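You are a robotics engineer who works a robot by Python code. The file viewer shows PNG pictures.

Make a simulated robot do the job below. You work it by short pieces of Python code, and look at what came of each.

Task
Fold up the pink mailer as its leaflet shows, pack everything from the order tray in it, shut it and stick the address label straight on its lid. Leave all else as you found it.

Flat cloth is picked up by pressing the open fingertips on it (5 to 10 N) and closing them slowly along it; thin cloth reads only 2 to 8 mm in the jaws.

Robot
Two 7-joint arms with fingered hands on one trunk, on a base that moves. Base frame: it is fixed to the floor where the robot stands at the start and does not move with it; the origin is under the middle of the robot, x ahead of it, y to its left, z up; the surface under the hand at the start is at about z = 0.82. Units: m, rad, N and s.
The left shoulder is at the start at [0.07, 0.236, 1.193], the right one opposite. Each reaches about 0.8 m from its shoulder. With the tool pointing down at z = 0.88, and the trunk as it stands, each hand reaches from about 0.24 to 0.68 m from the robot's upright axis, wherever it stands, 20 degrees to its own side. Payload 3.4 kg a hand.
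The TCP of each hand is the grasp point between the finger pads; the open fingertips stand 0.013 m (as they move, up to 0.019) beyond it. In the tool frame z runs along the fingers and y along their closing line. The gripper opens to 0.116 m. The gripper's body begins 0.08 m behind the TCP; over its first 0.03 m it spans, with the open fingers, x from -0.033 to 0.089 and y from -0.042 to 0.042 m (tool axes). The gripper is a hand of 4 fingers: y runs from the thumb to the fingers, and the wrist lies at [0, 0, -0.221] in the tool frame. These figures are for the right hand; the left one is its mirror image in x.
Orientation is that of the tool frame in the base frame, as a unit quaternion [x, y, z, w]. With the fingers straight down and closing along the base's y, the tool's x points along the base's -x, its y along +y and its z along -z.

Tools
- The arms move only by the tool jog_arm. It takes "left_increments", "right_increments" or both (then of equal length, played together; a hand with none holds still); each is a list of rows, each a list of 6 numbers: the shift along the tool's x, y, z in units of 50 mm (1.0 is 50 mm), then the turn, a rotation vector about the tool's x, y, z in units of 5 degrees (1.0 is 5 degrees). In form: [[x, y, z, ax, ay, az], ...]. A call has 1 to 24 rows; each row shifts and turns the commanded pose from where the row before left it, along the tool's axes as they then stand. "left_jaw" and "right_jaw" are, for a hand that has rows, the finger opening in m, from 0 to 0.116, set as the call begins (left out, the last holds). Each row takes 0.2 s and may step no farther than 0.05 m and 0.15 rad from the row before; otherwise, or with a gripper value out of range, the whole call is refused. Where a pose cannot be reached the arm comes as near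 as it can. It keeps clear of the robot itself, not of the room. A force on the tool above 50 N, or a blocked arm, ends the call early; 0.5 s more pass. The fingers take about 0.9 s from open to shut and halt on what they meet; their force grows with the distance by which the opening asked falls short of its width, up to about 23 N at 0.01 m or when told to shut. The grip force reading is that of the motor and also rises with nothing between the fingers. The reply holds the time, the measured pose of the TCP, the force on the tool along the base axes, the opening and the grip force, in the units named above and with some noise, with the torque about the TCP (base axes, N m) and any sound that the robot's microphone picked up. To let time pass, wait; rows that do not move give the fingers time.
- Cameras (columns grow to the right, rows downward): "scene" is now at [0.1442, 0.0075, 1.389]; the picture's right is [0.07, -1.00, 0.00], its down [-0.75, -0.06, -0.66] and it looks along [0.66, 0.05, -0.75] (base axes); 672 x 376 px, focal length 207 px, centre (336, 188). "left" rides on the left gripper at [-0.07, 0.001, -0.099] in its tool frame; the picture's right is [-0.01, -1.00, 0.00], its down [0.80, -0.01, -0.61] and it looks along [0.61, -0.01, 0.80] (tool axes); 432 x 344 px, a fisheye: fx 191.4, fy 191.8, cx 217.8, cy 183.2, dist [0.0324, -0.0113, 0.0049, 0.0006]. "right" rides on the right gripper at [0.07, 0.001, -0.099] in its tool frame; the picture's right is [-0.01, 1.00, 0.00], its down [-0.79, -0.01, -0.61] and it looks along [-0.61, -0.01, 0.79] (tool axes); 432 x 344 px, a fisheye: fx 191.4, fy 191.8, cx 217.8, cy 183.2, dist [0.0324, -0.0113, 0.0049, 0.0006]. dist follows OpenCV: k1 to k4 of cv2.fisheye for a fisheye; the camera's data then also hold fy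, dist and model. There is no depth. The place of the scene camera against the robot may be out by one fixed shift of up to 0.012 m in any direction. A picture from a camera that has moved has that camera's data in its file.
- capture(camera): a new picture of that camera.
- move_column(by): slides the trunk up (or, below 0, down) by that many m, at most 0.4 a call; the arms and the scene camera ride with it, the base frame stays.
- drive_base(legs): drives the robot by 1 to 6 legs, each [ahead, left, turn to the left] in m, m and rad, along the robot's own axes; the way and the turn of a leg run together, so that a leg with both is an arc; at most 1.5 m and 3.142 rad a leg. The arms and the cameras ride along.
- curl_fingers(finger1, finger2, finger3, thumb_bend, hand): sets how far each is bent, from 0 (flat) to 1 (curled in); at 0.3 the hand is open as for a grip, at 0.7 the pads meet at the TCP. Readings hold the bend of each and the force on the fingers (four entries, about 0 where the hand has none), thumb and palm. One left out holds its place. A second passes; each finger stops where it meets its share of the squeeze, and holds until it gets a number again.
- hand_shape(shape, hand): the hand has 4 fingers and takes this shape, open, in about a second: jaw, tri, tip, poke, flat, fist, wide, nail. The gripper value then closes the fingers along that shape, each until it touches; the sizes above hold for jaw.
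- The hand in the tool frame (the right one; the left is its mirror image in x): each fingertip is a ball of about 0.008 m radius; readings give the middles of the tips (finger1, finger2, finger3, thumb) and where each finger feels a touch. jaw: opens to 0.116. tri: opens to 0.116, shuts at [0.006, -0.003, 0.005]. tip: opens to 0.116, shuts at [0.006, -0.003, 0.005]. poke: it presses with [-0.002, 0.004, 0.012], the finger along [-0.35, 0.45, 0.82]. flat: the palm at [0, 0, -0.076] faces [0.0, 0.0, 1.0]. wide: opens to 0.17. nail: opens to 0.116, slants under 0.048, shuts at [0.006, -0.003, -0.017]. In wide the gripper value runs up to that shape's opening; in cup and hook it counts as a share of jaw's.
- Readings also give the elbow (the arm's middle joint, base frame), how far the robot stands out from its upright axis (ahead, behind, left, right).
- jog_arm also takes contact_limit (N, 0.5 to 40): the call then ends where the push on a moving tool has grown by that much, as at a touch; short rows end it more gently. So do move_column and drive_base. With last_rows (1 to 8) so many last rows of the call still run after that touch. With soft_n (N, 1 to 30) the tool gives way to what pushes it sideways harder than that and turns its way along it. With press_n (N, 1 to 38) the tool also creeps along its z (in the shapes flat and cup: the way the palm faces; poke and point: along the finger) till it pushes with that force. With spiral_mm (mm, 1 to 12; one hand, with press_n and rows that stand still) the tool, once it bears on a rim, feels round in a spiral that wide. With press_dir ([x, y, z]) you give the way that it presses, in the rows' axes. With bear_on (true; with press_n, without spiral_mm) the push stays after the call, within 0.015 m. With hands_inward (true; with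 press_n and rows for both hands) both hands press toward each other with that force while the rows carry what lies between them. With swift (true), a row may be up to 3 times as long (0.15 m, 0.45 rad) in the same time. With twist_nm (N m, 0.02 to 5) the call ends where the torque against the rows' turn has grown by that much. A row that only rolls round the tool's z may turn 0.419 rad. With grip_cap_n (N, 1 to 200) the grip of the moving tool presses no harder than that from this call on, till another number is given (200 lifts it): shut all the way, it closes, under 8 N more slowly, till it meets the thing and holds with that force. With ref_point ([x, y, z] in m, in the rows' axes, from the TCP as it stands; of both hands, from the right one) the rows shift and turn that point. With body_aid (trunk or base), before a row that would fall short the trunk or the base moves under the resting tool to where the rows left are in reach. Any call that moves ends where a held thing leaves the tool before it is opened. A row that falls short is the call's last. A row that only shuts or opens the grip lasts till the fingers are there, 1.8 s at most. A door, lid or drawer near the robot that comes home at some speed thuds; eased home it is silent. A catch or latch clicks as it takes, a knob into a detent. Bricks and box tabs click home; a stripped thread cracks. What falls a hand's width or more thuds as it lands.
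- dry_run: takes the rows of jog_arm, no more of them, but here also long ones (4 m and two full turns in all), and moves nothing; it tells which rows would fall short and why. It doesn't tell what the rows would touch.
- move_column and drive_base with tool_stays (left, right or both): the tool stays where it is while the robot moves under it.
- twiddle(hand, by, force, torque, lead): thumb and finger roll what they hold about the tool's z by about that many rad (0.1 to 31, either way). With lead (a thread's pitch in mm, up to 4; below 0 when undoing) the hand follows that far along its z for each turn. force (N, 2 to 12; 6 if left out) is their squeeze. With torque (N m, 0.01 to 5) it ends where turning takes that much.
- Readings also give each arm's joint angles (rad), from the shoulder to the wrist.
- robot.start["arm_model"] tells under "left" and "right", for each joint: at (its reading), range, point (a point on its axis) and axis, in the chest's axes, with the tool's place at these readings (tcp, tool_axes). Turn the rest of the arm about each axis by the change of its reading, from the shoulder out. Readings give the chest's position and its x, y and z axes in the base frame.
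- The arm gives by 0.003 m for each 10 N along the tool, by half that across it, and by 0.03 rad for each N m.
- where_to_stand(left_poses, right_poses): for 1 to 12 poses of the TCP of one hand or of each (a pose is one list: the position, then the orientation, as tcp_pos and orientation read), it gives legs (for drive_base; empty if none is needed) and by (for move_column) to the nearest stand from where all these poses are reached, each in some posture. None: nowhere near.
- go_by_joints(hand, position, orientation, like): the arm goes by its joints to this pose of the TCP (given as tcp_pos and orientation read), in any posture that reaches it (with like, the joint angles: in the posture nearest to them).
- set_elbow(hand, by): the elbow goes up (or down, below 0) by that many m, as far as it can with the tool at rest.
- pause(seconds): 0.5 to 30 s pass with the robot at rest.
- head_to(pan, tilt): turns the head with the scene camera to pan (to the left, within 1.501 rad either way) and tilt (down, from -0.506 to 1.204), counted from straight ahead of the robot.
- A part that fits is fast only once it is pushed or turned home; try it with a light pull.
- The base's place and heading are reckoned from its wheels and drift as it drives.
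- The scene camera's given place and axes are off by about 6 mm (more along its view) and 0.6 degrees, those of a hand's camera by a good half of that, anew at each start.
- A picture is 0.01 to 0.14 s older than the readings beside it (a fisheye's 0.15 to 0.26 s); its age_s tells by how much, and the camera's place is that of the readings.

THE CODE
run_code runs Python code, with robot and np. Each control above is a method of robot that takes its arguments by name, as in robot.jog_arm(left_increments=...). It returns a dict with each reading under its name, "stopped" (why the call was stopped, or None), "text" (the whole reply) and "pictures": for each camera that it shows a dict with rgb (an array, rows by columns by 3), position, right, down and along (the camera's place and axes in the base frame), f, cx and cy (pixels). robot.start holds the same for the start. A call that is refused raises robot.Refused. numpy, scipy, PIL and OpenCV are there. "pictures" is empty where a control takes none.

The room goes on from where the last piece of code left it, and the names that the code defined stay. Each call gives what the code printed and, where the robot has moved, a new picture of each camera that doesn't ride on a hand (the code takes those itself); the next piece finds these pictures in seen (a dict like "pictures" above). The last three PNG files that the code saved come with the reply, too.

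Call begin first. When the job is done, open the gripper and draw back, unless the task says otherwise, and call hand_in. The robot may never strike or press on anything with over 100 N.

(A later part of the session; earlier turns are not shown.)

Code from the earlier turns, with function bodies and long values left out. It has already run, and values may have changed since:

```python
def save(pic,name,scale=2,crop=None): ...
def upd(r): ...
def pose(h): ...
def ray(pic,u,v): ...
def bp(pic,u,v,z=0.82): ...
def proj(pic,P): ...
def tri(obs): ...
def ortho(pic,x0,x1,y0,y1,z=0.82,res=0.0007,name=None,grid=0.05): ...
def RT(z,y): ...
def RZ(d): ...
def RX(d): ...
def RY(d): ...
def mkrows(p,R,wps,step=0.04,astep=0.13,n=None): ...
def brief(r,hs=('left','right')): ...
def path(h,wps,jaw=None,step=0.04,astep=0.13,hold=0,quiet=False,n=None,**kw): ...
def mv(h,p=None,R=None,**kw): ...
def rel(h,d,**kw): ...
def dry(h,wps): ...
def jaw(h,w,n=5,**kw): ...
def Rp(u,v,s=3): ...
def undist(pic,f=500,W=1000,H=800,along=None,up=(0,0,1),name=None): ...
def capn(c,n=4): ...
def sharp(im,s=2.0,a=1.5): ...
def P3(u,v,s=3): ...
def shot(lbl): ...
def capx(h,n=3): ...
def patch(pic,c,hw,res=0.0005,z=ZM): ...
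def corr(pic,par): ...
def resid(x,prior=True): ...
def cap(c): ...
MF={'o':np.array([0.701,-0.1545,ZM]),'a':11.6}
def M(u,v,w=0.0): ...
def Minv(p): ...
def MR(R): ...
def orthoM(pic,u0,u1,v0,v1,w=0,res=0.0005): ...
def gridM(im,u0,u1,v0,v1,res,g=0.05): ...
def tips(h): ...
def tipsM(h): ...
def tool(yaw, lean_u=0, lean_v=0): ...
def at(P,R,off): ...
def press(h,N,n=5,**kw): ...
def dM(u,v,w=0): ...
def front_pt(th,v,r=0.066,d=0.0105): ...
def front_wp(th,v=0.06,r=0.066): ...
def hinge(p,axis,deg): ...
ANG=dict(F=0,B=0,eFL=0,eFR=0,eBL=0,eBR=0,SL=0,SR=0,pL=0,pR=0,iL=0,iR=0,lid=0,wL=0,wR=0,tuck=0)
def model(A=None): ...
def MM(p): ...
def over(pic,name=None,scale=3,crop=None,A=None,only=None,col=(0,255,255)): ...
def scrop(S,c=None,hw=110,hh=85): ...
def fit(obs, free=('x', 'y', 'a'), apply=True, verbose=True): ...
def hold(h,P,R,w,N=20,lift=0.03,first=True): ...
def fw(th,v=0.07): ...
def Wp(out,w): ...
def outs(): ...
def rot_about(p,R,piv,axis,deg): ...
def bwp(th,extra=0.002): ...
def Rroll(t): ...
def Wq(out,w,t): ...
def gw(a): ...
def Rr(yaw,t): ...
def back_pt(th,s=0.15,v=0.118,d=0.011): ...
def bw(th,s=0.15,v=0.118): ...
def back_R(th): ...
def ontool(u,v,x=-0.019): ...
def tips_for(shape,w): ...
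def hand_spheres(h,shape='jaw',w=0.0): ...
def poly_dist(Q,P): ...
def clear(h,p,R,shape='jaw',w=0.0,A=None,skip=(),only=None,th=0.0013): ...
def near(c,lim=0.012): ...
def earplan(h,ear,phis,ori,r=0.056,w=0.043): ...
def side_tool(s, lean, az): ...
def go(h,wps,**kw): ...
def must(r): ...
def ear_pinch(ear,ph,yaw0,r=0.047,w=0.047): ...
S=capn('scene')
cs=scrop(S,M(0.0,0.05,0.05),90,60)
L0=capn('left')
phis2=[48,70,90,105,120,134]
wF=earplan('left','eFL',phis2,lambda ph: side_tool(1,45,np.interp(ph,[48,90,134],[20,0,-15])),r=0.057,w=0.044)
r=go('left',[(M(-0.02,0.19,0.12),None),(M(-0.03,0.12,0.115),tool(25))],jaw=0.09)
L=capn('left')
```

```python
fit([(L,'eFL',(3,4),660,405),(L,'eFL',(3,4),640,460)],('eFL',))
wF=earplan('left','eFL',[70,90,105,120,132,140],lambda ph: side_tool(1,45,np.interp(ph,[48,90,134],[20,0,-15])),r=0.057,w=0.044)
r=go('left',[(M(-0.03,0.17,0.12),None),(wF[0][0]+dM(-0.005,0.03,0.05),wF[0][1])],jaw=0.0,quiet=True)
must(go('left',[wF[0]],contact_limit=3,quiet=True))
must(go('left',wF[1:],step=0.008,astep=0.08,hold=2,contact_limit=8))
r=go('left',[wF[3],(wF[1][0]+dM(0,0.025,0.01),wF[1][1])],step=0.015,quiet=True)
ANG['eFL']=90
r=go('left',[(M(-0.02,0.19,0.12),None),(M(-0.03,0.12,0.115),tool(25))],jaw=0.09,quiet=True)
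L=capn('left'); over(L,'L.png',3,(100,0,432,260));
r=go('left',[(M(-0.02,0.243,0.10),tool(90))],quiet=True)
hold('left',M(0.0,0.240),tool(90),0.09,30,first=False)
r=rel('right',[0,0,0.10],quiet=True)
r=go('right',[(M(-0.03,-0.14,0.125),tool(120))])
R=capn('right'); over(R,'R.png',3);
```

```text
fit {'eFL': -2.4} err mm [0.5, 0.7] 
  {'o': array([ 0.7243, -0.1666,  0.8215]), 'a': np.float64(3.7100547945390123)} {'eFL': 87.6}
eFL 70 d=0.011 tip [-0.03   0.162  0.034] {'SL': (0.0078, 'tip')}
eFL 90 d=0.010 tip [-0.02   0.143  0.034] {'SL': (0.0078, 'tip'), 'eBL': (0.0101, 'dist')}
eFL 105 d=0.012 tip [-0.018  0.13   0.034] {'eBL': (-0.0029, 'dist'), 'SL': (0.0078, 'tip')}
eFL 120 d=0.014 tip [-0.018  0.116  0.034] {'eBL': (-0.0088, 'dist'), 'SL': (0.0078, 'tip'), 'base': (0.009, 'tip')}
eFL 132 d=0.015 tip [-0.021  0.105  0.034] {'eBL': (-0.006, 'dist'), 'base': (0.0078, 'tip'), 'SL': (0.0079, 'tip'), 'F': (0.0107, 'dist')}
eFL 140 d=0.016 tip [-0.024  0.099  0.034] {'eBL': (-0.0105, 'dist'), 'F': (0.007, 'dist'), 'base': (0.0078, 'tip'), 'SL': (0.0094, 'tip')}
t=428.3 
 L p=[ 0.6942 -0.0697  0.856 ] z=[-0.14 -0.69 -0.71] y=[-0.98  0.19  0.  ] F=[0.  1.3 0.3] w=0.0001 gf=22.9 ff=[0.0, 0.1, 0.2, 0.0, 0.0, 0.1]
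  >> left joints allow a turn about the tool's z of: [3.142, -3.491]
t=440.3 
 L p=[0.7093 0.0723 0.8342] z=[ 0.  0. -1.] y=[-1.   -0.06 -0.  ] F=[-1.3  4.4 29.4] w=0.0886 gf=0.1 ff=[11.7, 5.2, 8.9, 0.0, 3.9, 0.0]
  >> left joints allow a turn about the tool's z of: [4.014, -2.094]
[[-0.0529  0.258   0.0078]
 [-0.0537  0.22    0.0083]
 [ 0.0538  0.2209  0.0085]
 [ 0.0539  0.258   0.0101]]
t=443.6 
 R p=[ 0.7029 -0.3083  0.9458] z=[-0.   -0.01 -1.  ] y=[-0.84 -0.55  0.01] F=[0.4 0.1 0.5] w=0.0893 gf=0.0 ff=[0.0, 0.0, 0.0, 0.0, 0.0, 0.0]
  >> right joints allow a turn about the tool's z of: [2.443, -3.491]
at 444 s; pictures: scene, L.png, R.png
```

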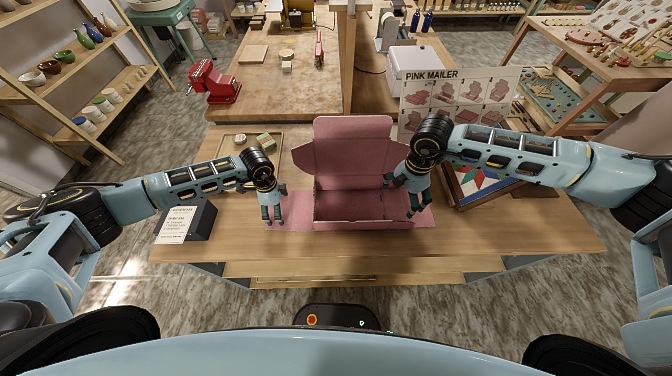

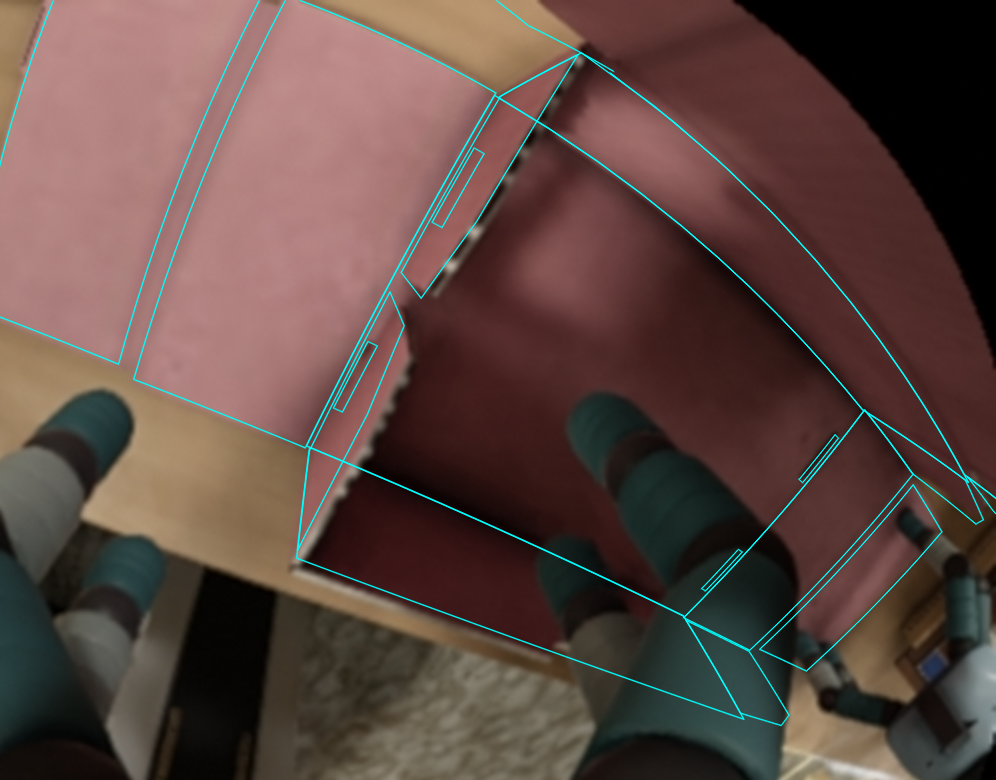

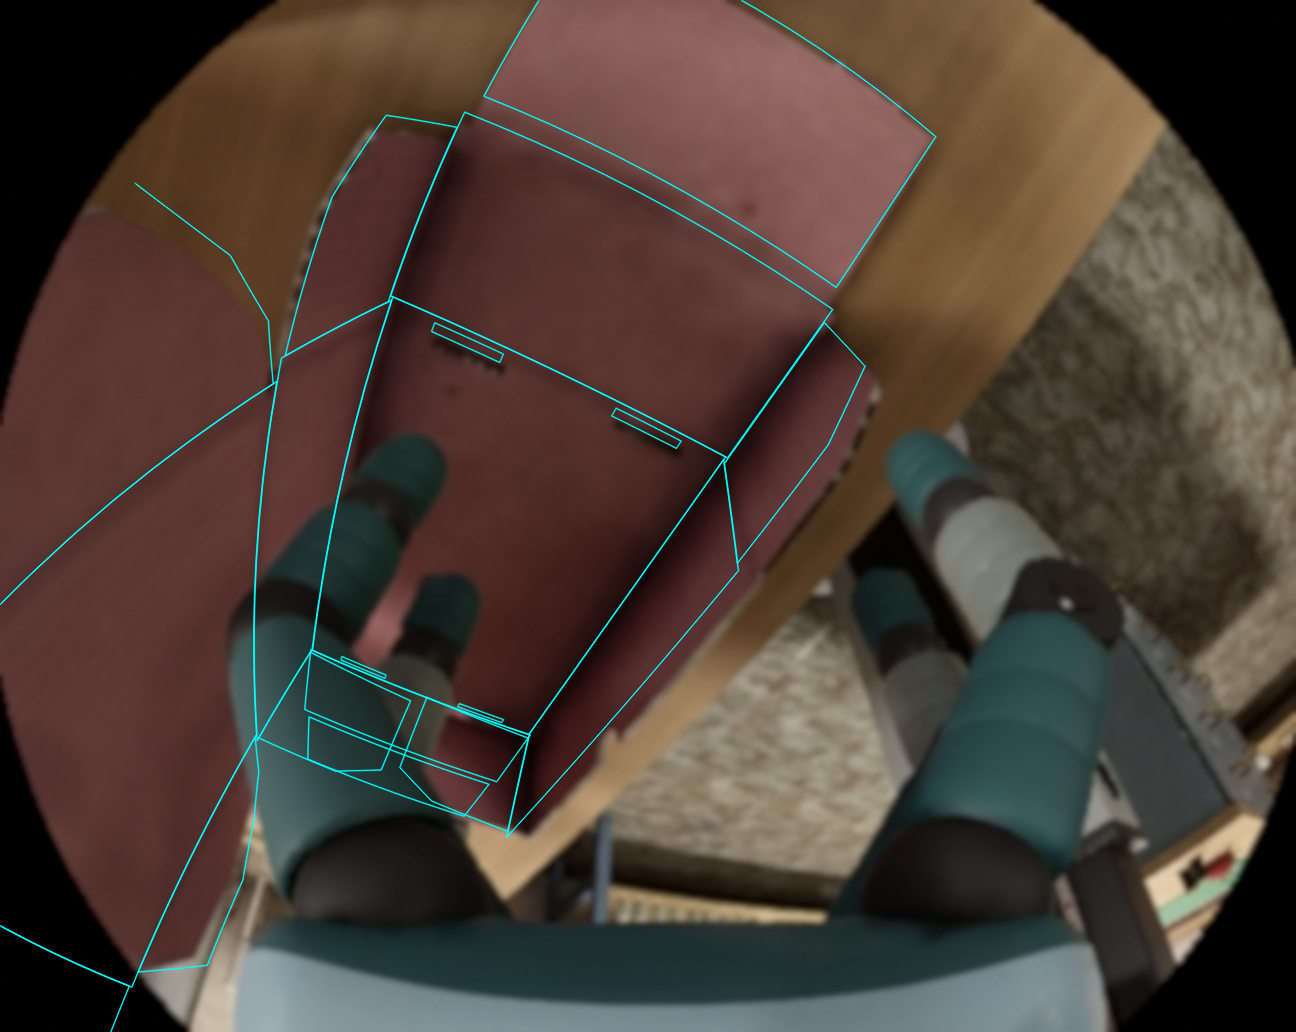

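```python
fit([(R,'slotR1','c',468,353),(R,'slotR-1','c',645,433),(R,'iR',1,930,140),(R,'F',2,760,577),(R,'F',1,528,834),(R,'B',2,277,362)],('x','y','a','F','B'))
r=go('right',[(np.array([0.70,-0.38,1.0]),tool(200))],quiet=True)
R1=capn('right'); S=capn('scene')
save(R1,'R.png',3); ortho(S,0.5,1.15,-0.75,0.5,z=0.82,res=0.001,name='O.png'); save(S,'S.png',4,(380,100,560,240))
```

```text
fit {'x': -3.5, 'y': 1.6, 'a': 1.0, 'F': -5.4, 'B': -2.3} err mm [1.6, 1.4, 2.0, 1.5, 5.3, 1.0] 
  {'o': array([ 0.7208, -0.165 ,  0.8215]), 'a': np.float64(4.660555435533266)} {'F': 87.2, 'B': 84.2}
at 446 s; pictures: scene, R.png, O.png, S.png
```

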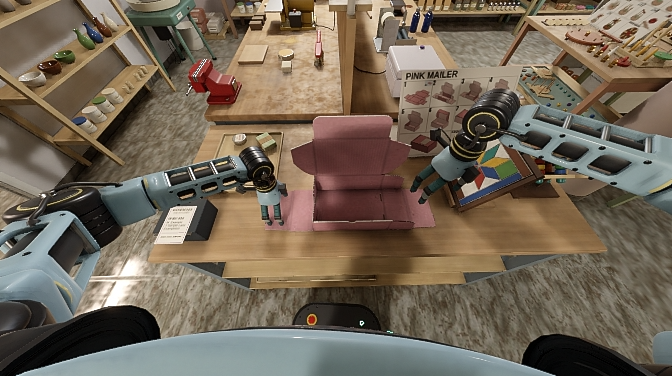

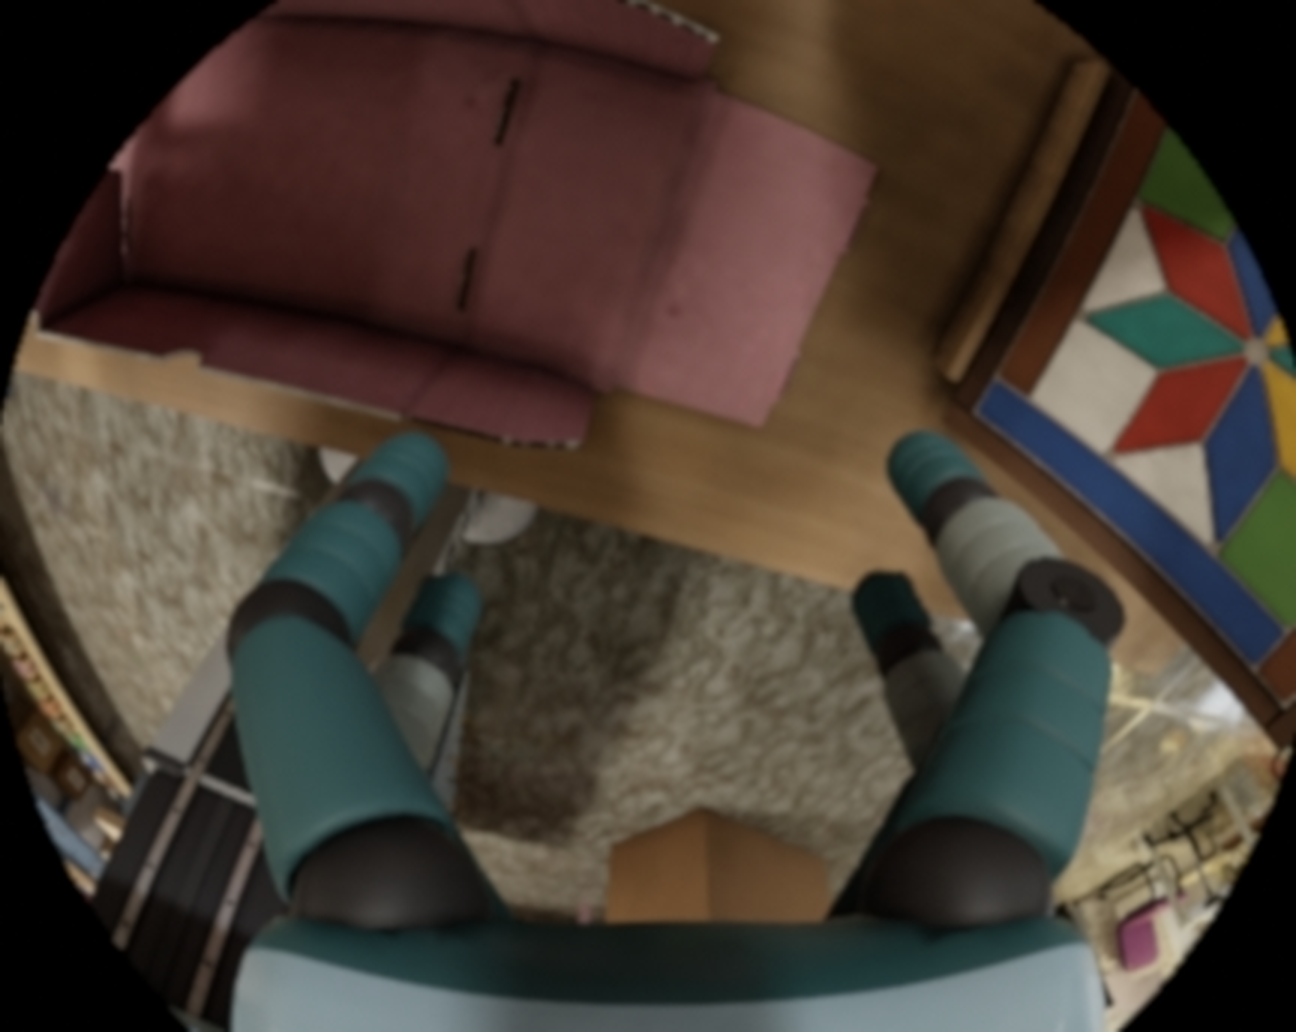

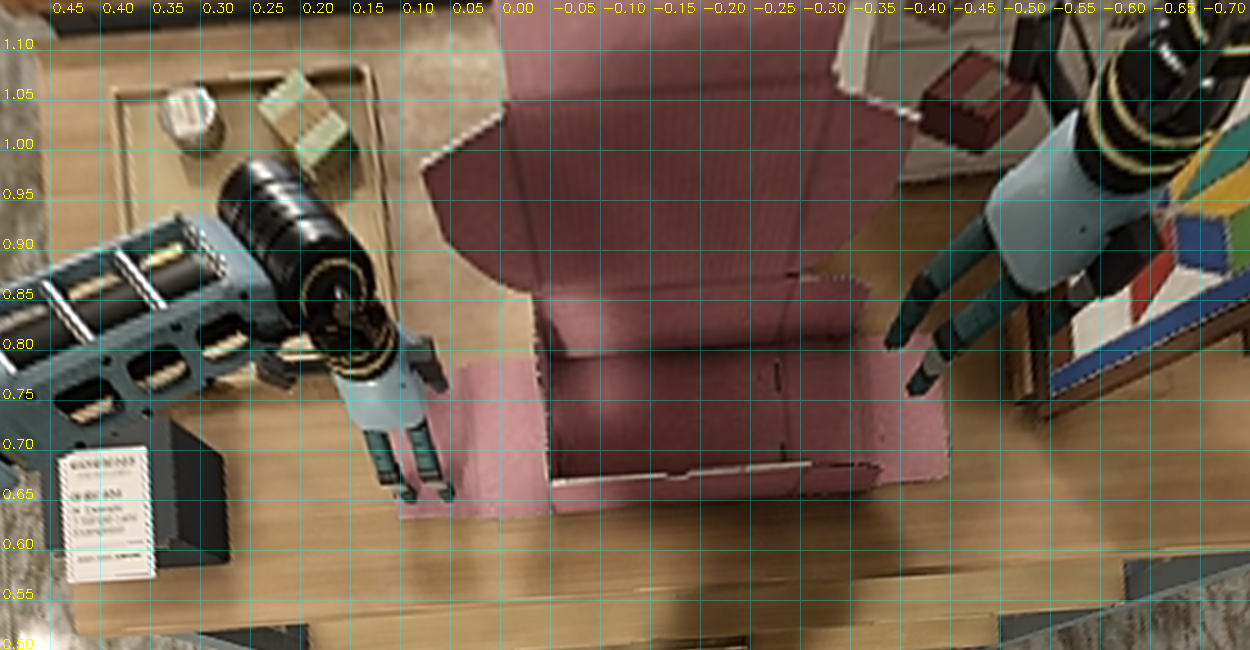

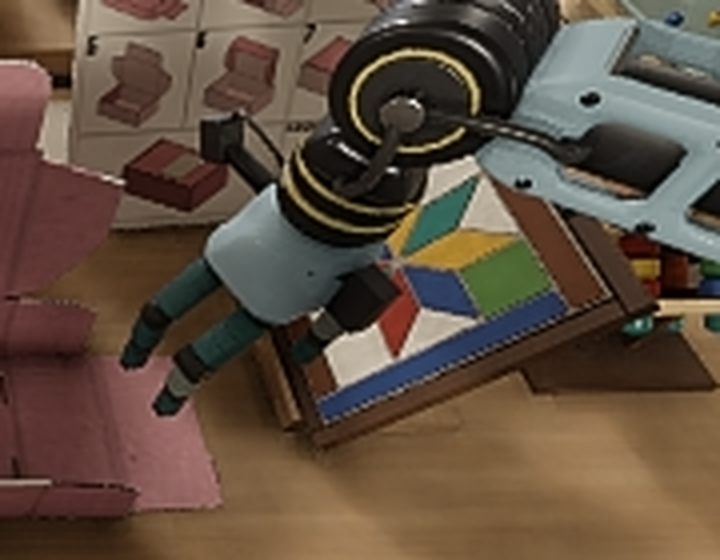

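```python
r=press('left',10,n=5)
p,Q=pose('left'); d=np.array([-0.099,0.04,0])
r=path('left',[(p+d,Q)],step=0.008,press_n=10,hold=2)
p2,_=pose('left'); MF['o']=MF['o']+np.r_[(p2-p)[:2],0]
r=rel('left',[0,0,0.12],quiet=True)
r=upd(robot.drive_base(legs=[[-0.07,0,0]])); print(r['robot x, y, heading'])
r=go('left',[(M(-0.03,0.15,0.12),tool(60))],quiet=True)
r=go('right',[(M(-0.03,-0.15,0.125),tool(120))],quiet=True)
ANG['eFL']=95;ANG['eBL']=92
L=capn('left'); over(L,'L.png',3); R=capn('right'); over(R,'R.png',3);
```

```text
t=447.9 
 L p=[0.7102 0.0705 0.835 ] z=[-0. -0. -1.] y=[-1.   -0.07  0.  ] F=[-2.4  2.1  9.9] w=0.0903 gf=0.0 ff=[1.1, 4.1, 3.5, 0.1, 0.3, 0.1]
  >> left joints allow a turn about the tool's z of: [4.014, -2.094]
t=451.7 
 L p=[0.6101 0.1101 0.8354] z=[ 0.01  0.   -1.  ] y=[-1.   -0.07 -0.01] F=[ 0.2 -2.  11.6] w=0.0852 gf=0.9 ff=[2.3, 1.8, 4.9, 0.0, 2.4, 0.1]
  >> left joints allow a turn about the tool's z of: [4.189, -1.92]
[0.1991, -0.1427, -0.008]
at 460 s; pictures: scene, L.png, R.png
```

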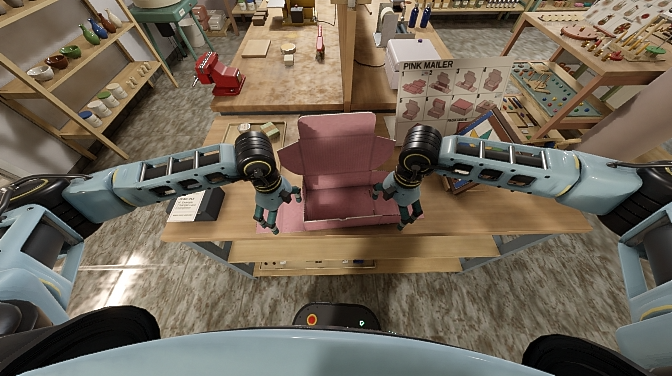

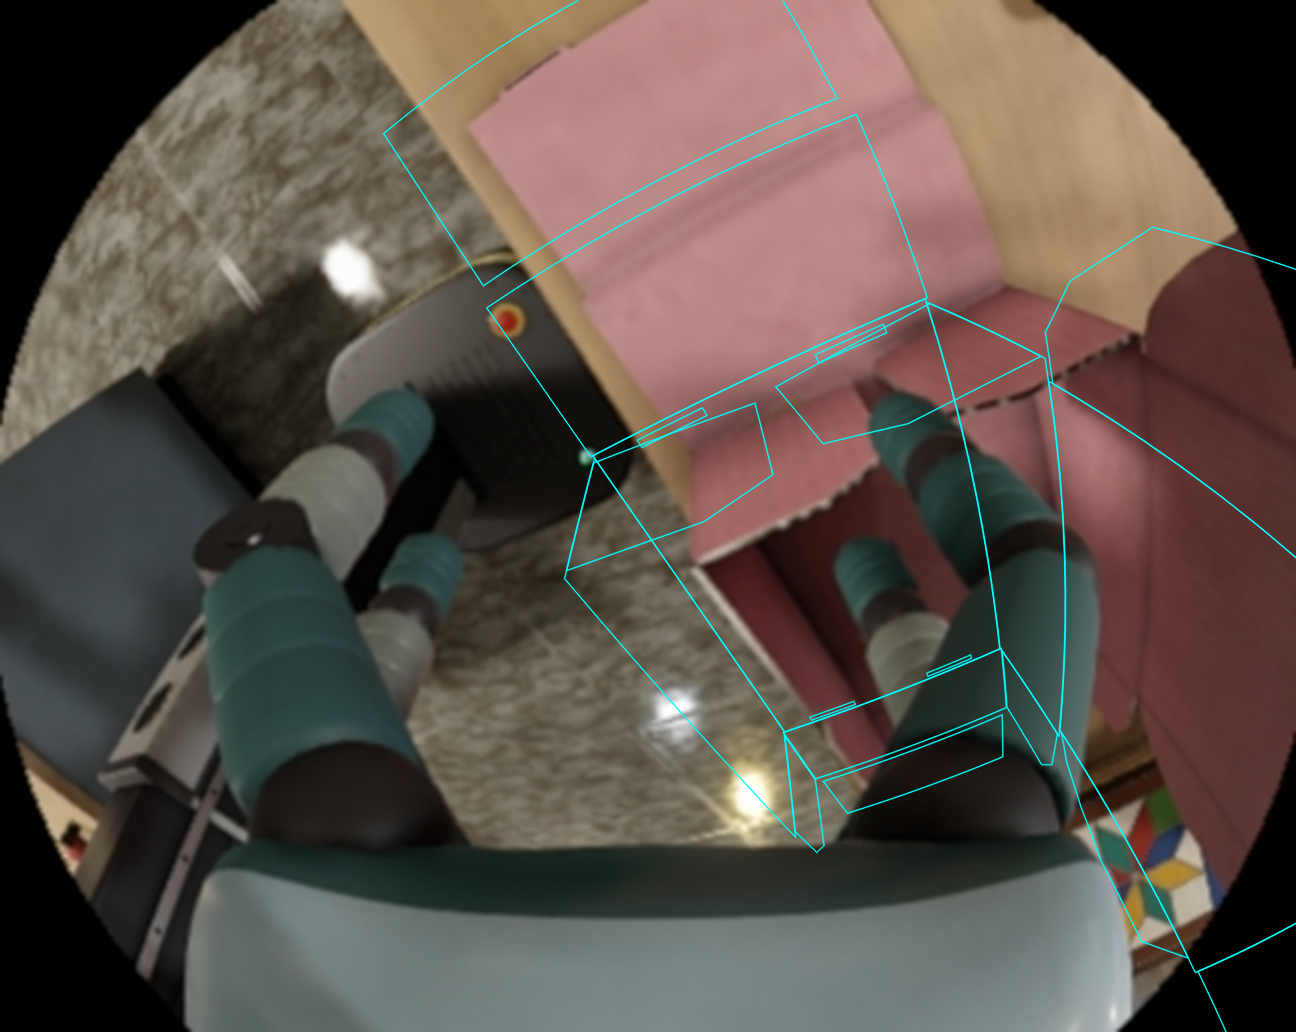

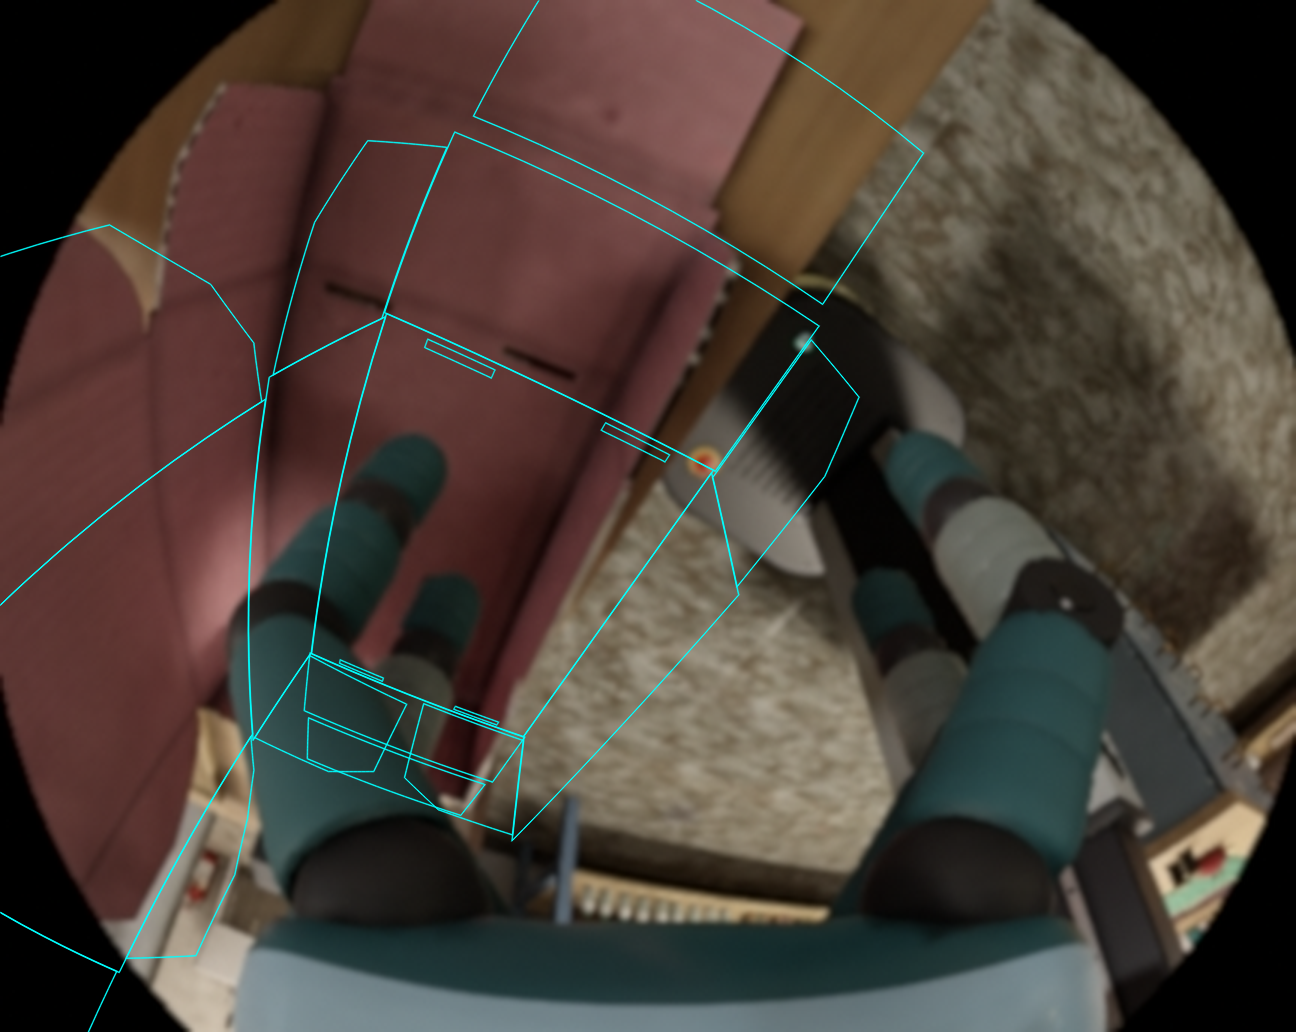

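```python
fit([(R,'slotR1','c',358,297),(R,'slotR-1','c',540,364),(R,'iR',1,805,22),(R,'SR',1,720,208),(L,'iL',1,468,128),(L,'SL',1,583,298),(L,'SL',2,933,106),(L,'F',1,697,567),(L,'B',1,1135,340),(R,'F',2,628,482),(R,'B',2,154,312)],('x','y','a','F','B'))
r=go('left',[(M(0.0,0.238,0.10),tool(90))],quiet=True)
hold('left',M(0.0,0.238),tool(90),0.09,30,first=False)
phis=[-8,10,30,50,70,90,105,120,131]
wB=earplan('right','eBR',phis,lambda ph: side_tool(-1,40,np.interp(ph,[0,70,132],[0,0,35])))
S_,lab_=hand_spheres('right')
def mosaic_clear(p,Q):
    W=np.array(p)+Q.apply(S_[:,:3]); ys=np.interp(W[:,0],[0.74,0.91],[-0.525,-0.485])-np.maximum(W[:,2]-0.87,0)*0.6
    return float((W[:,1]-ys-S_[:,3]).min().round(3))
print([mosaic_clear(*w) for w in wB])
dry('right',[(wB[0][0]+dM(0,-0.02,0.08),wB[0][1])]+wB)
```

```text
fit {'x': 44.9, 'y': -8.2, 'a': 3.6, 'F': 1.0, 'B': 1.0} err mm [2.5, 1.6, 1.8, 1.6, 2.3, 2.1, 1.3, 1.5, 0.9, 3.3, 1.7] 
  {'o': array([ 0.6656, -0.1335,  0.8215]), 'a': np.float64(8.273639247841107)} {'F': 88.2, 'B': 85.2}
t=466.8 
 L p=[0.6306 0.1002 0.835 ] z=[ 0. -0. -1.] y=[-0.99 -0.14 -0.  ] F=[-2.2  3.5 30.3] w=0.0894 gf=0.0 ff=[8.9, 8.4, 5.3, 0.0, 7.4, 0.1]
  >> left joints allow a turn about the tool's z of: [4.014, -2.094]
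[[-0.0535  0.256   0.0094]
 [-0.0533  0.2173  0.0085]
 [ 0.0513  0.2168  0.0089]
 [ 0.0518  0.2552  0.0087]]
eBR -8 d=0.046 dist [ 0.131 -0.182  0.035] {}
eBR 10 d=0.037 dist [ 0.105 -0.195  0.035] {}
eBR 30 d=0.026 dist [ 0.072 -0.195  0.035] {'iR': (0.0093, 'tip')}
eBR 50 d=0.018 dist [ 0.046 -0.183  0.035] {'SR': (0.0093, 'tip'), 'iR': (0.0112, 'tip')}
eBR 70 d=0.014 tip [ 0.03  -0.166  0.035] {'SR': (0.0093, 'tip')}
eBR 90 d=0.012 tip [ 0.018 -0.145  0.035] {'SR': (0.0093, 'tip')}
eBR 105 d=0.010 tip [ 0.015 -0.128  0.035] {'SR': (0.0093, 'tip')}
eBR 120 d=0.009 tip [ 0.016 -0.111  0.035] {'base': (0.0093, 'tip'), 'SR': (0.0093, 'tip')}
eBR 131 d=0.009 tip [ 0.019 -0.1    0.035] {'base': (0.0093, 'tip'), 'SR': (0.0097, 'tip'), 'eFR': (0.0114, 'cam')}
[0.078, 0.067, 0.07, 0.085, 0.103, 0.121, 0.14, 0.161, 0.177]
right hand would fall short: row 1, 2, 3 (row 1: the arm is stretched; short by 0.023 m and 0.087 rad; another posture of the arm reaches the last pose; with body_aid the robot looks for a place from which the rows are in reach)
right fingertips at the last pose, as now bent (base frame): [[0.648, -0.216, 0.841], [0.661, -0.19, 0.865], [0.756, -0.237, 0.866], [0.743, -0.263, 0.841]]
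at 467 s; pictures: scene
```

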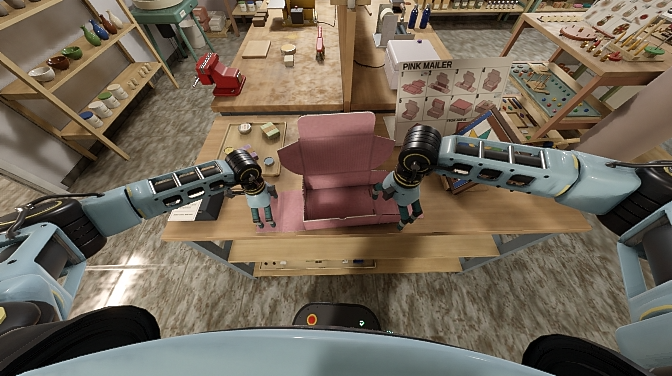

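```python
r=rel('left',[0,0,0.07],quiet=True); r=rel('right',[0,0,0.05],quiet=True)
r=upd(robot.drive_base(legs=[[0.05,0,0]])); r=upd(robot.move_column(by=-0.04)); print(r['robot x, y, heading'],r['chest position'])
hold('left',M(0.0,0.238),tool(90),0.09,30,first=False)
r=go('right',[(M(-0.03,-0.15,0.125),tool(120))],quiet=True)
L=capn('left'); over(L,'L.png',3); R=capn('right'); over(R,'R.png',3);
```

```text
[0.2496, -0.1354, -0.004] [0.2533, -0.1381, 1.229]
t=476.2 
 L p=[0.631  0.1006 0.8331] z=[-0.  0. -1.] y=[-0.99 -0.14  0.  ] F=[ 0.1  4.1 29.3] w=0.0893 gf=0.0 ff=[8.0, 8.0, 9.3, 0.0, 3.8, 0.0]
  >> left joints allow a turn about the tool's z of: [4.189, -1.92]
[[-0.0541  0.2558  0.0075]
 [-0.0529  0.2172  0.0075]
 [ 0.053   0.2175  0.0078]
 [ 0.0528  0.255   0.0072]]
at 477 s; pictures: scene, L.png, R.png
```

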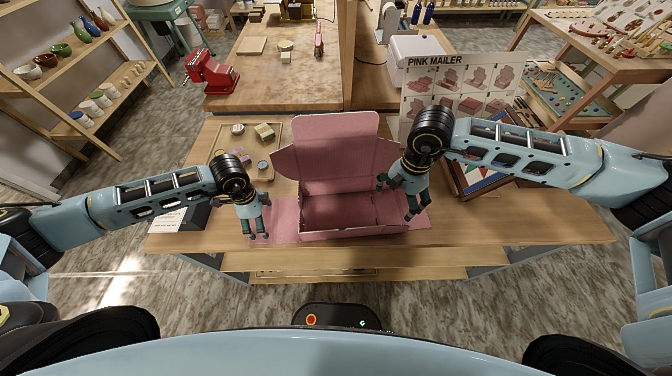

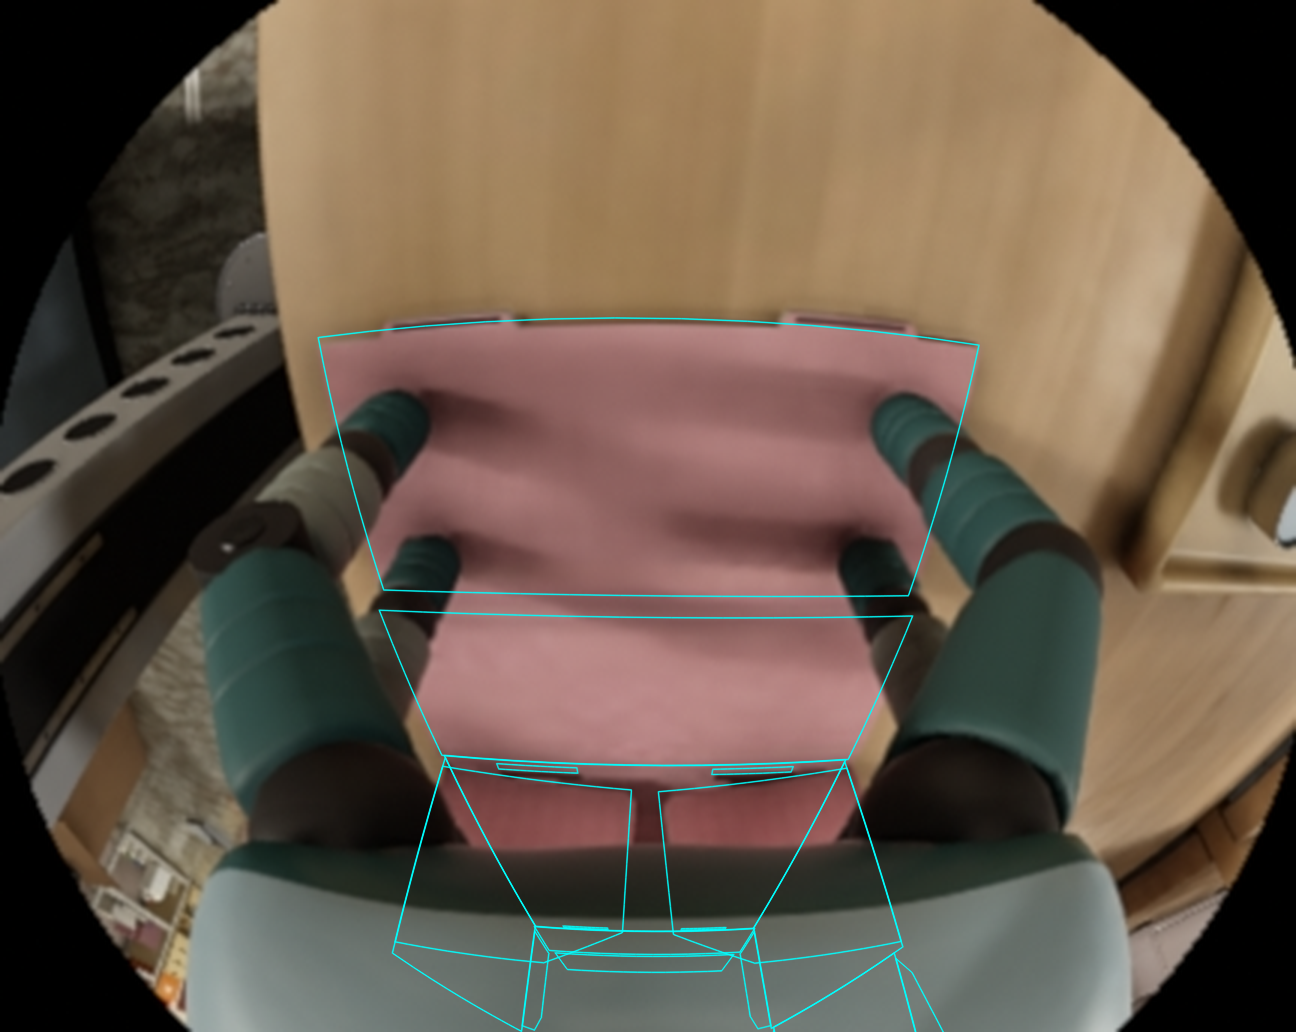

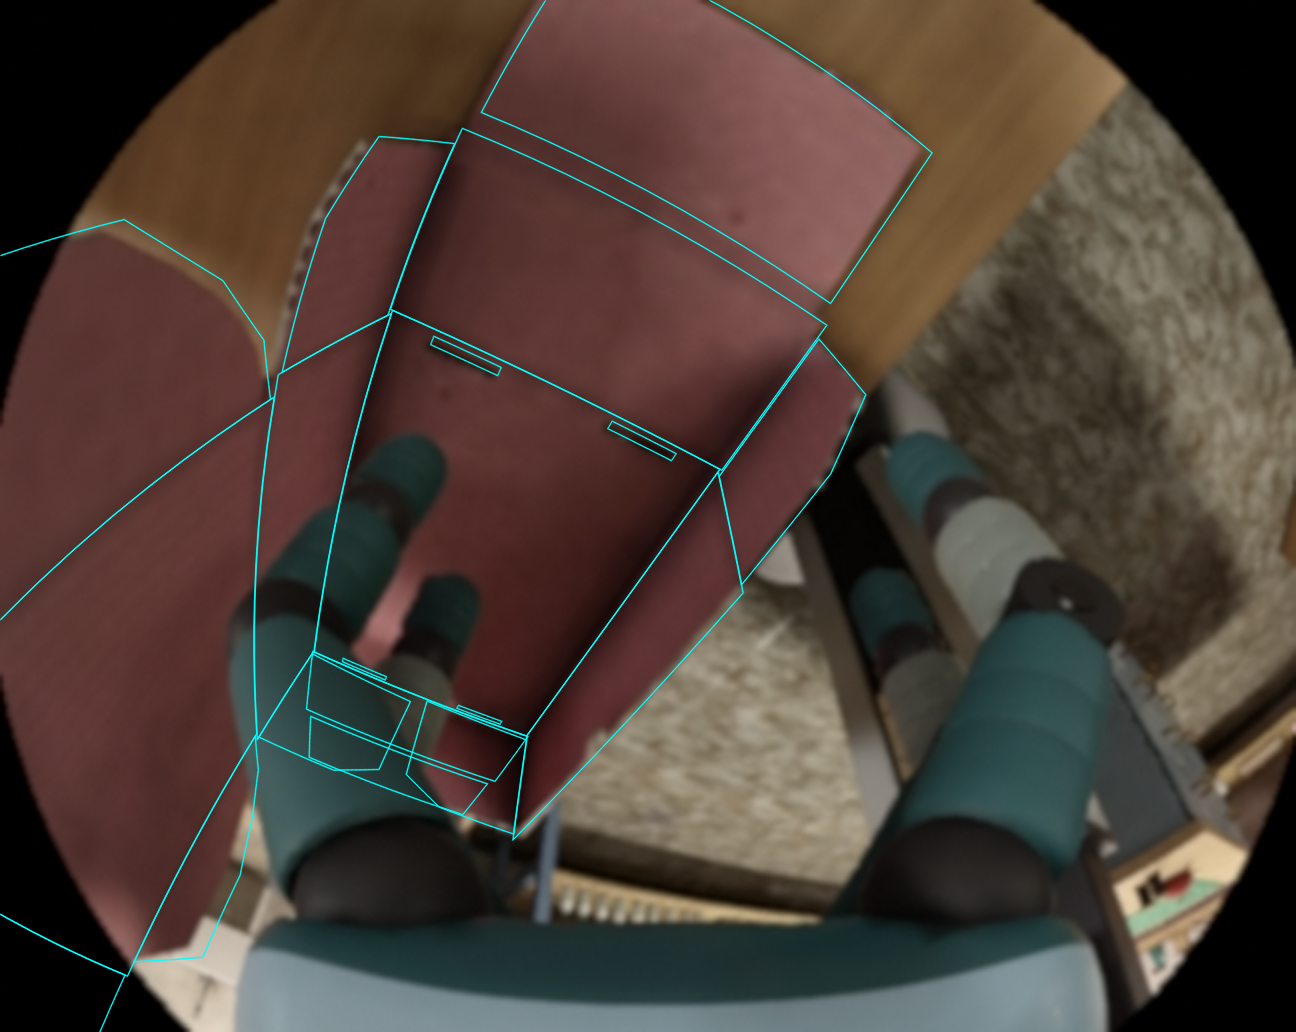

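```python
fit([(R,'slotR1','c',464,357),(R,'slotR-1','c',639,440),(R,'iR',1,921,150),(L,'iL',1,319,341),(L,'iL',2,978,347),(R,'F',2,738,590),(R,'B',2,275,372)],('x','y','a','F','B'))
wB=earplan('right','eBR',phis,lambda ph: side_tool(-1,40,np.interp(ph,[0,70,132],[0,0,35])))
r=go('right',[(M(-0.02,-0.24,0.13),tool(90)),(M(0.05,-0.25,0.12),wB[0][1]),(wB[0][0]+dM(0,-0.045,0.05),wB[0][1])],jaw=0.0); print(r['right_elbow'])
must(go('right',[wB[0]],contact_limit=3))
for seg in (wB[1:4],wB[4:6],wB[6:]):
    must(go('right',seg,step=0.008,astep=0.08,hold=2,contact_limit=6))
r=go('right',[wB[6],(wB[5][0]+dM(0,-0.025,0.01),wB[5][1])],step=0.015)
ANG['eBR']=90
p,Q=ear_pinch('eFR',0,90,w=0.049)
r=go('right',[(M(-0.01,-0.19,0.12),None),(p+[0,0,0.075],Q)],jaw=0.03)
R=capn('right'); over(R,'R.png',3);
```

```text
fit {'x': 1.0, 'y': 0.4, 'a': 0.2, 'F': 0.3, 'B': 0.1} err mm [1.4, 0.3, 2.5, 0.9, 1.1, 0.0, 0.7] 
  {'o': array([ 0.6666, -0.1331,  0.8215]), 'a': np.float64(8.496606891732403)} {'F': 88.5, 'B': 85.3}
eBR -8 d=0.046 dist [ 0.131 -0.182  0.035] {}
eBR 10 d=0.037 dist [ 0.105 -0.195  0.035] {}
eBR 30 d=0.026 dist [ 0.072 -0.195  0.035] {'iR': (0.0093, 'tip')}
eBR 50 d=0.018 dist [ 0.046 -0.183  0.035] {'SR': (0.0093, 'tip'), 'iR': (0.0112, 'tip')}
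eBR 70 d=0.014 tip [ 0.03  -0.166  0.035] {'SR': (0.0093, 'tip')}
eBR 90 d=0.012 tip [ 0.018 -0.145  0.035] {'SR': (0.0093, 'tip')}
eBR 105 d=0.010 tip [ 0.015 -0.128  0.035] {'SR': (0.0093, 'tip')}
eBR 120 d=0.009 tip [ 0.016 -0.111  0.035] {'base': (0.0093, 'tip'), 'SR': (0.0093, 'tip')}
eBR 131 d=0.009 tip [ 0.019 -0.1    0.035] {'base': (0.0093, 'tip'), 'SR': (0.0097, 'tip'), 'eFR': (0.011, 'cam')}
t=481.0 
 R p=[ 0.8314 -0.3379  0.9077] z=[-0.1   0.63 -0.77] y=[-0.99 -0.15  0.  ] F=[-0.2 -0.8 -0.4] w=0.0001 gf=23.2 ff=[0.0, 0.1, 0.0, 0.1, 0.1, 0.0]
  >> right joints allow a turn about the tool's z of: [3.142, -2.793]
[0.5578, -0.4901, 1.1465]
t=484.3 
 R p=[ 0.8216 -0.294   0.8548] z=[-0.1   0.63 -0.77] y=[-0.99 -0.15  0.  ] F=[0.3 0.7 1.1] w=0.0001 gf=23.0 ff=[0.1, 0.1, 0.0, 0.0, 0.0, 0.0]
  >> right joints allow a turn about the tool's z of: [3.142, -2.793]
t=488.5 
 R p=[ 0.7399 -0.3069  0.8556] z=[-0.1   0.64 -0.76] y=[-0.99 -0.15 -0.  ] F=[ 0.8  0.  -1.1] w=0.0001 gf=22.8 ff=[0.0, 0.7, 0.1, 0.1, 0.0, 0.1]
  >> right joints allow a turn about the tool's z of: [3.316, -2.967]
t=491.3 
 R p=[ 0.7079 -0.2729  0.8548] z=[ 0.03  0.64 -0.76] y=[-1.    0.05 -0.  ] F=[1.4 0.  0.2] w=0.0001 gf=22.9 ff=[0.0, 0.0, 0.0, 0.1, 0.0, 0.0]
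  >> right joints allow a turn about the tool's z of: [2.618, -3.316]
t=493.9 
 R p=[ 0.6975 -0.2314  0.8578] z=[ 0.28  0.58 -0.76] y=[-0.9   0.44 -0.  ] F=[-0.3 -0.8  0.4] w=0.0001 gf=23.2 ff=[0.1, 0.0, 0.0, 0.0, 0.0, 0.1]
  >> right joints allow a turn about the tool's z of: [1.745, -5.76]
t=495.6 
 R p=[ 0.7114 -0.2975  0.8655] z=[ 0.03  0.64 -0.77] y=[-1.    0.05  0.  ] F=[0.2 0.3 0.2] w=0.0001 gf=22.7 ff=[0.1, 0.0, 0.0, 0.1, 0.1, 0.0]
  >> right joints allow a turn about the tool's z of: [3.142, -3.316]
t=497.9 
 R p=[ 0.6132 -0.3048  0.9454] z=[-0. -0. -1.] y=[-0.99 -0.15  0.  ] F=[-0.4  0.6  0.1] w=0.0304 gf=0.1 ff=[0.0, 0.0, 0.1, 0.0, 0.0, 0.0]
  >> right joints allow a turn about the tool's z of: [1.92, -4.014]
at 498 s; pictures: scene, R.png
```

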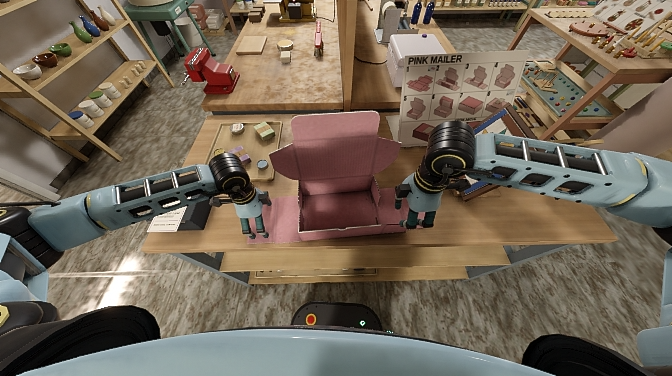

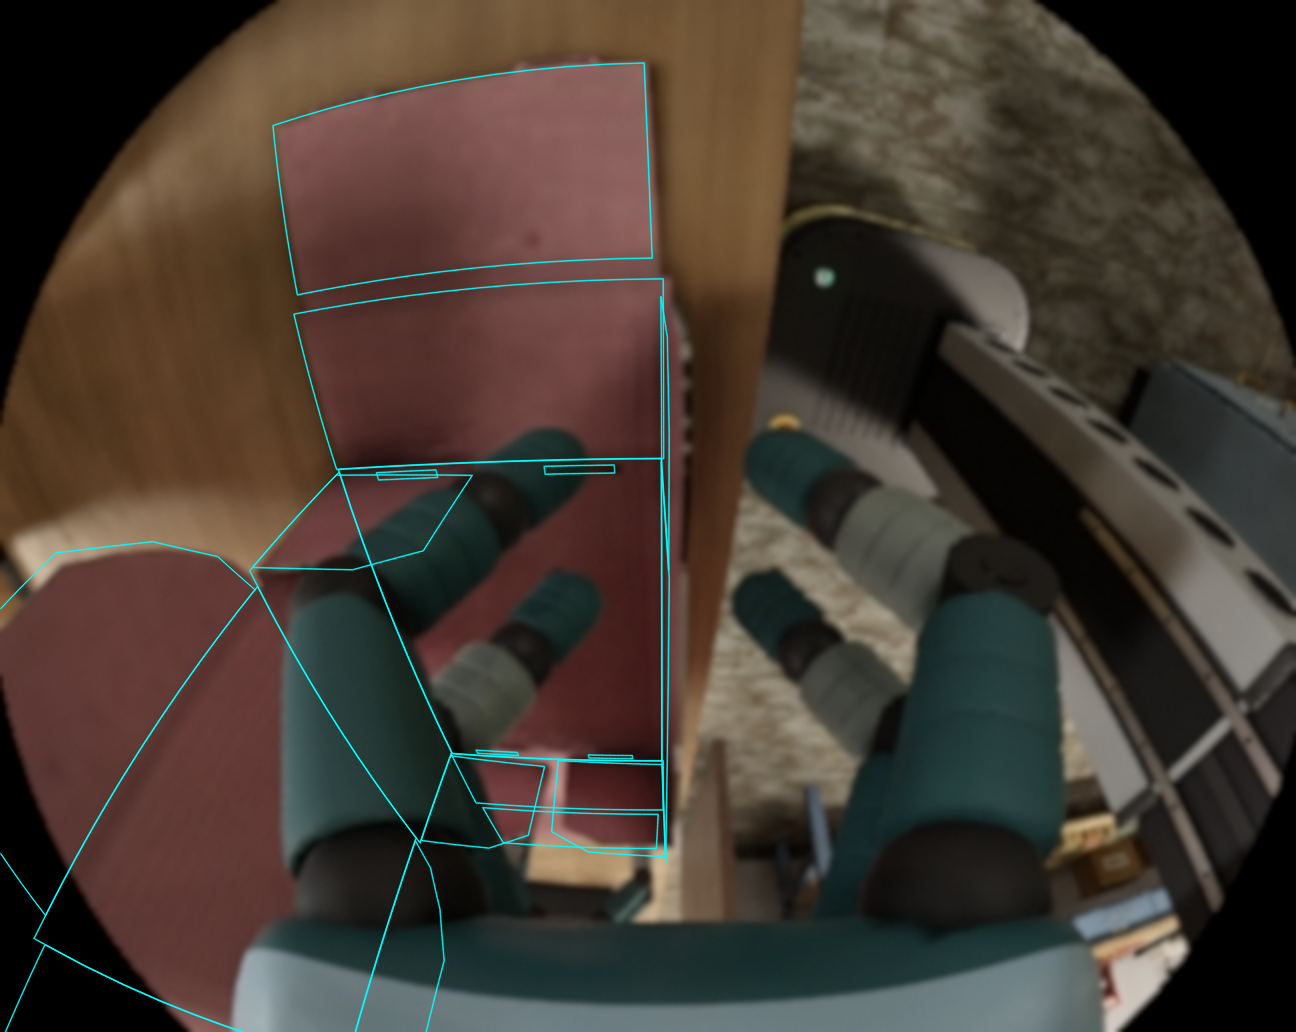

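```python
fit([(R,'iR',1,651,62),(R,'iR',2,277,122),(R,'SR',1,671,278),(L,'iL',1,319,341),(L,'iL',2,978,347),(R,'eFR',(3,4),687,430)],('x','y','a','F'))
p,Q=ear_pinch('eFR',0,90,w=0.048); p=p+dM(-0.002,0)
must(go('right',[(p,Q)],contact_limit=3))
r=jaw('right',0.0,n=6,grip_cap_n=6)
for seg in (np.linspace(0,55,7)[1:],np.linspace(55,102,7)[1:]):
    r=must(go('right',[ear_pinch('eFR',t,90,w=0.048+0.003*min(1,t/40)) for t in seg],hold=2,contact_limit=9)); print(r['right_moment'])
r=must(go('right',[ear_pinch('eFR',t,90,w=0.051) for t in np.linspace(102,70,5)[1:]],contact_limit=9))
r=jaw('right',0.025,n=3,grip_cap_n=200)
r=go('right',[(pose('right')[0]+[0,0,0.06],None)])
ANG['eFR']=65
R=capn('right'); over(R,'R.png',3);
```

```text
fit {'x': -1.2, 'y': -0.8, 'a': -0.3, 'F': -2.4} err mm [0.3, 0.5, 0.8, 0.6, 0.1, 0.0] 
  {'o': array([ 0.6654, -0.134 ,  0.8215]), 'a': np.float64(8.211410444968386)} {'F': 86.1}
t=501.5 
 R p=[ 0.6103 -0.3078  0.8698] z=[-0. -0. -1.] y=[-0.99 -0.15  0.  ] F=[ 0.9  0.2 -0.5] w=0.0304 gf=0.0 ff=[0.0, 0.0, 0.0, 0.0, 0.0, 0.0]
  >> right joints allow a turn about the tool's z of: [1.92, -4.189]
t=504.7 
 R p=[ 0.6105 -0.3079  0.8697] z=[-0. -0. -1.] y=[-0.99 -0.15  0.  ] F=[-0.2  0.2 -0.6] w=0.0016 gf=5.8 ff=[3.5, 6.7, 6.4, 0.0, 3.6, 0.1]
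  >> right joints allow a turn about the tool's z of: [1.92, -4.189]
t=508.1 
 R p=[ 0.6492 -0.2793  0.8727] z=[ 0.  0. -1.] y=[-0.45 -0.89 -0.  ] F=[-1.1 -3.  -0.6] w=0.0012 gf=6.4 ff=[3.5, 8.2, 5.5, 0.0, 3.8, 0.1]
  >> right joints allow a turn about the tool's z of: [2.967, -3.142]
[0.01, -0.01, 0.05]
t=511.1 
 R p=[ 0.651  -0.2426  0.8719] z=[ 0.01  0.   -1.  ] y=[ 0.35 -0.94  0.  ] F=[ 0.4 -0.4 -0.6] w=0.0011 gf=6.2 ff=[3.8, 6.3, 6.9, 0.0, 2.8, 0.0]
  >> right joints allow a turn about the tool's z of: [3.665, -2.443]
[-0.01, -0.02, -0.02]
t=513.3 
 R p=[ 0.6523 -0.2689  0.8737] z=[ 0. -0. -1.] y=[-0.21 -0.98  0.  ] F=[ 0.6  0.2 -1.9] w=0.0012 gf=6.4 ff=[3.7, 6.9, 6.9, 0.1, 3.6, 0.1]
  >> right joints allow a turn about the tool's z of: [3.142, -2.793]
t=515.0 
 R p=[ 0.6522 -0.2685  0.8739] z=[-0. -0. -1.] y=[-0.21 -0.98  0.  ] F=[ 0.5 -0.4 -0.6] w=0.0254 gf=0.1 ff=[0.1, 0.0, 0.1, 0.1, 0.0, 0.1]
  >> right joints allow a turn about the tool's z of: [3.142, -2.793]
t=516.0 
 R p=[ 0.6509 -0.2689  0.9326] z=[ 0. -0. -1.] y=[-0.21 -0.98  0.  ] F=[ 0.5 -0.9 -0.4] w=0.0254 gf=0.0 ff=[0.1, 0.1, 0.1, 0.0, 0.1, 0.1]
  >> right joints allow a turn about the tool's z of: [3.142, -2.793]
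at 516 s; pictures: scene, R.png
```

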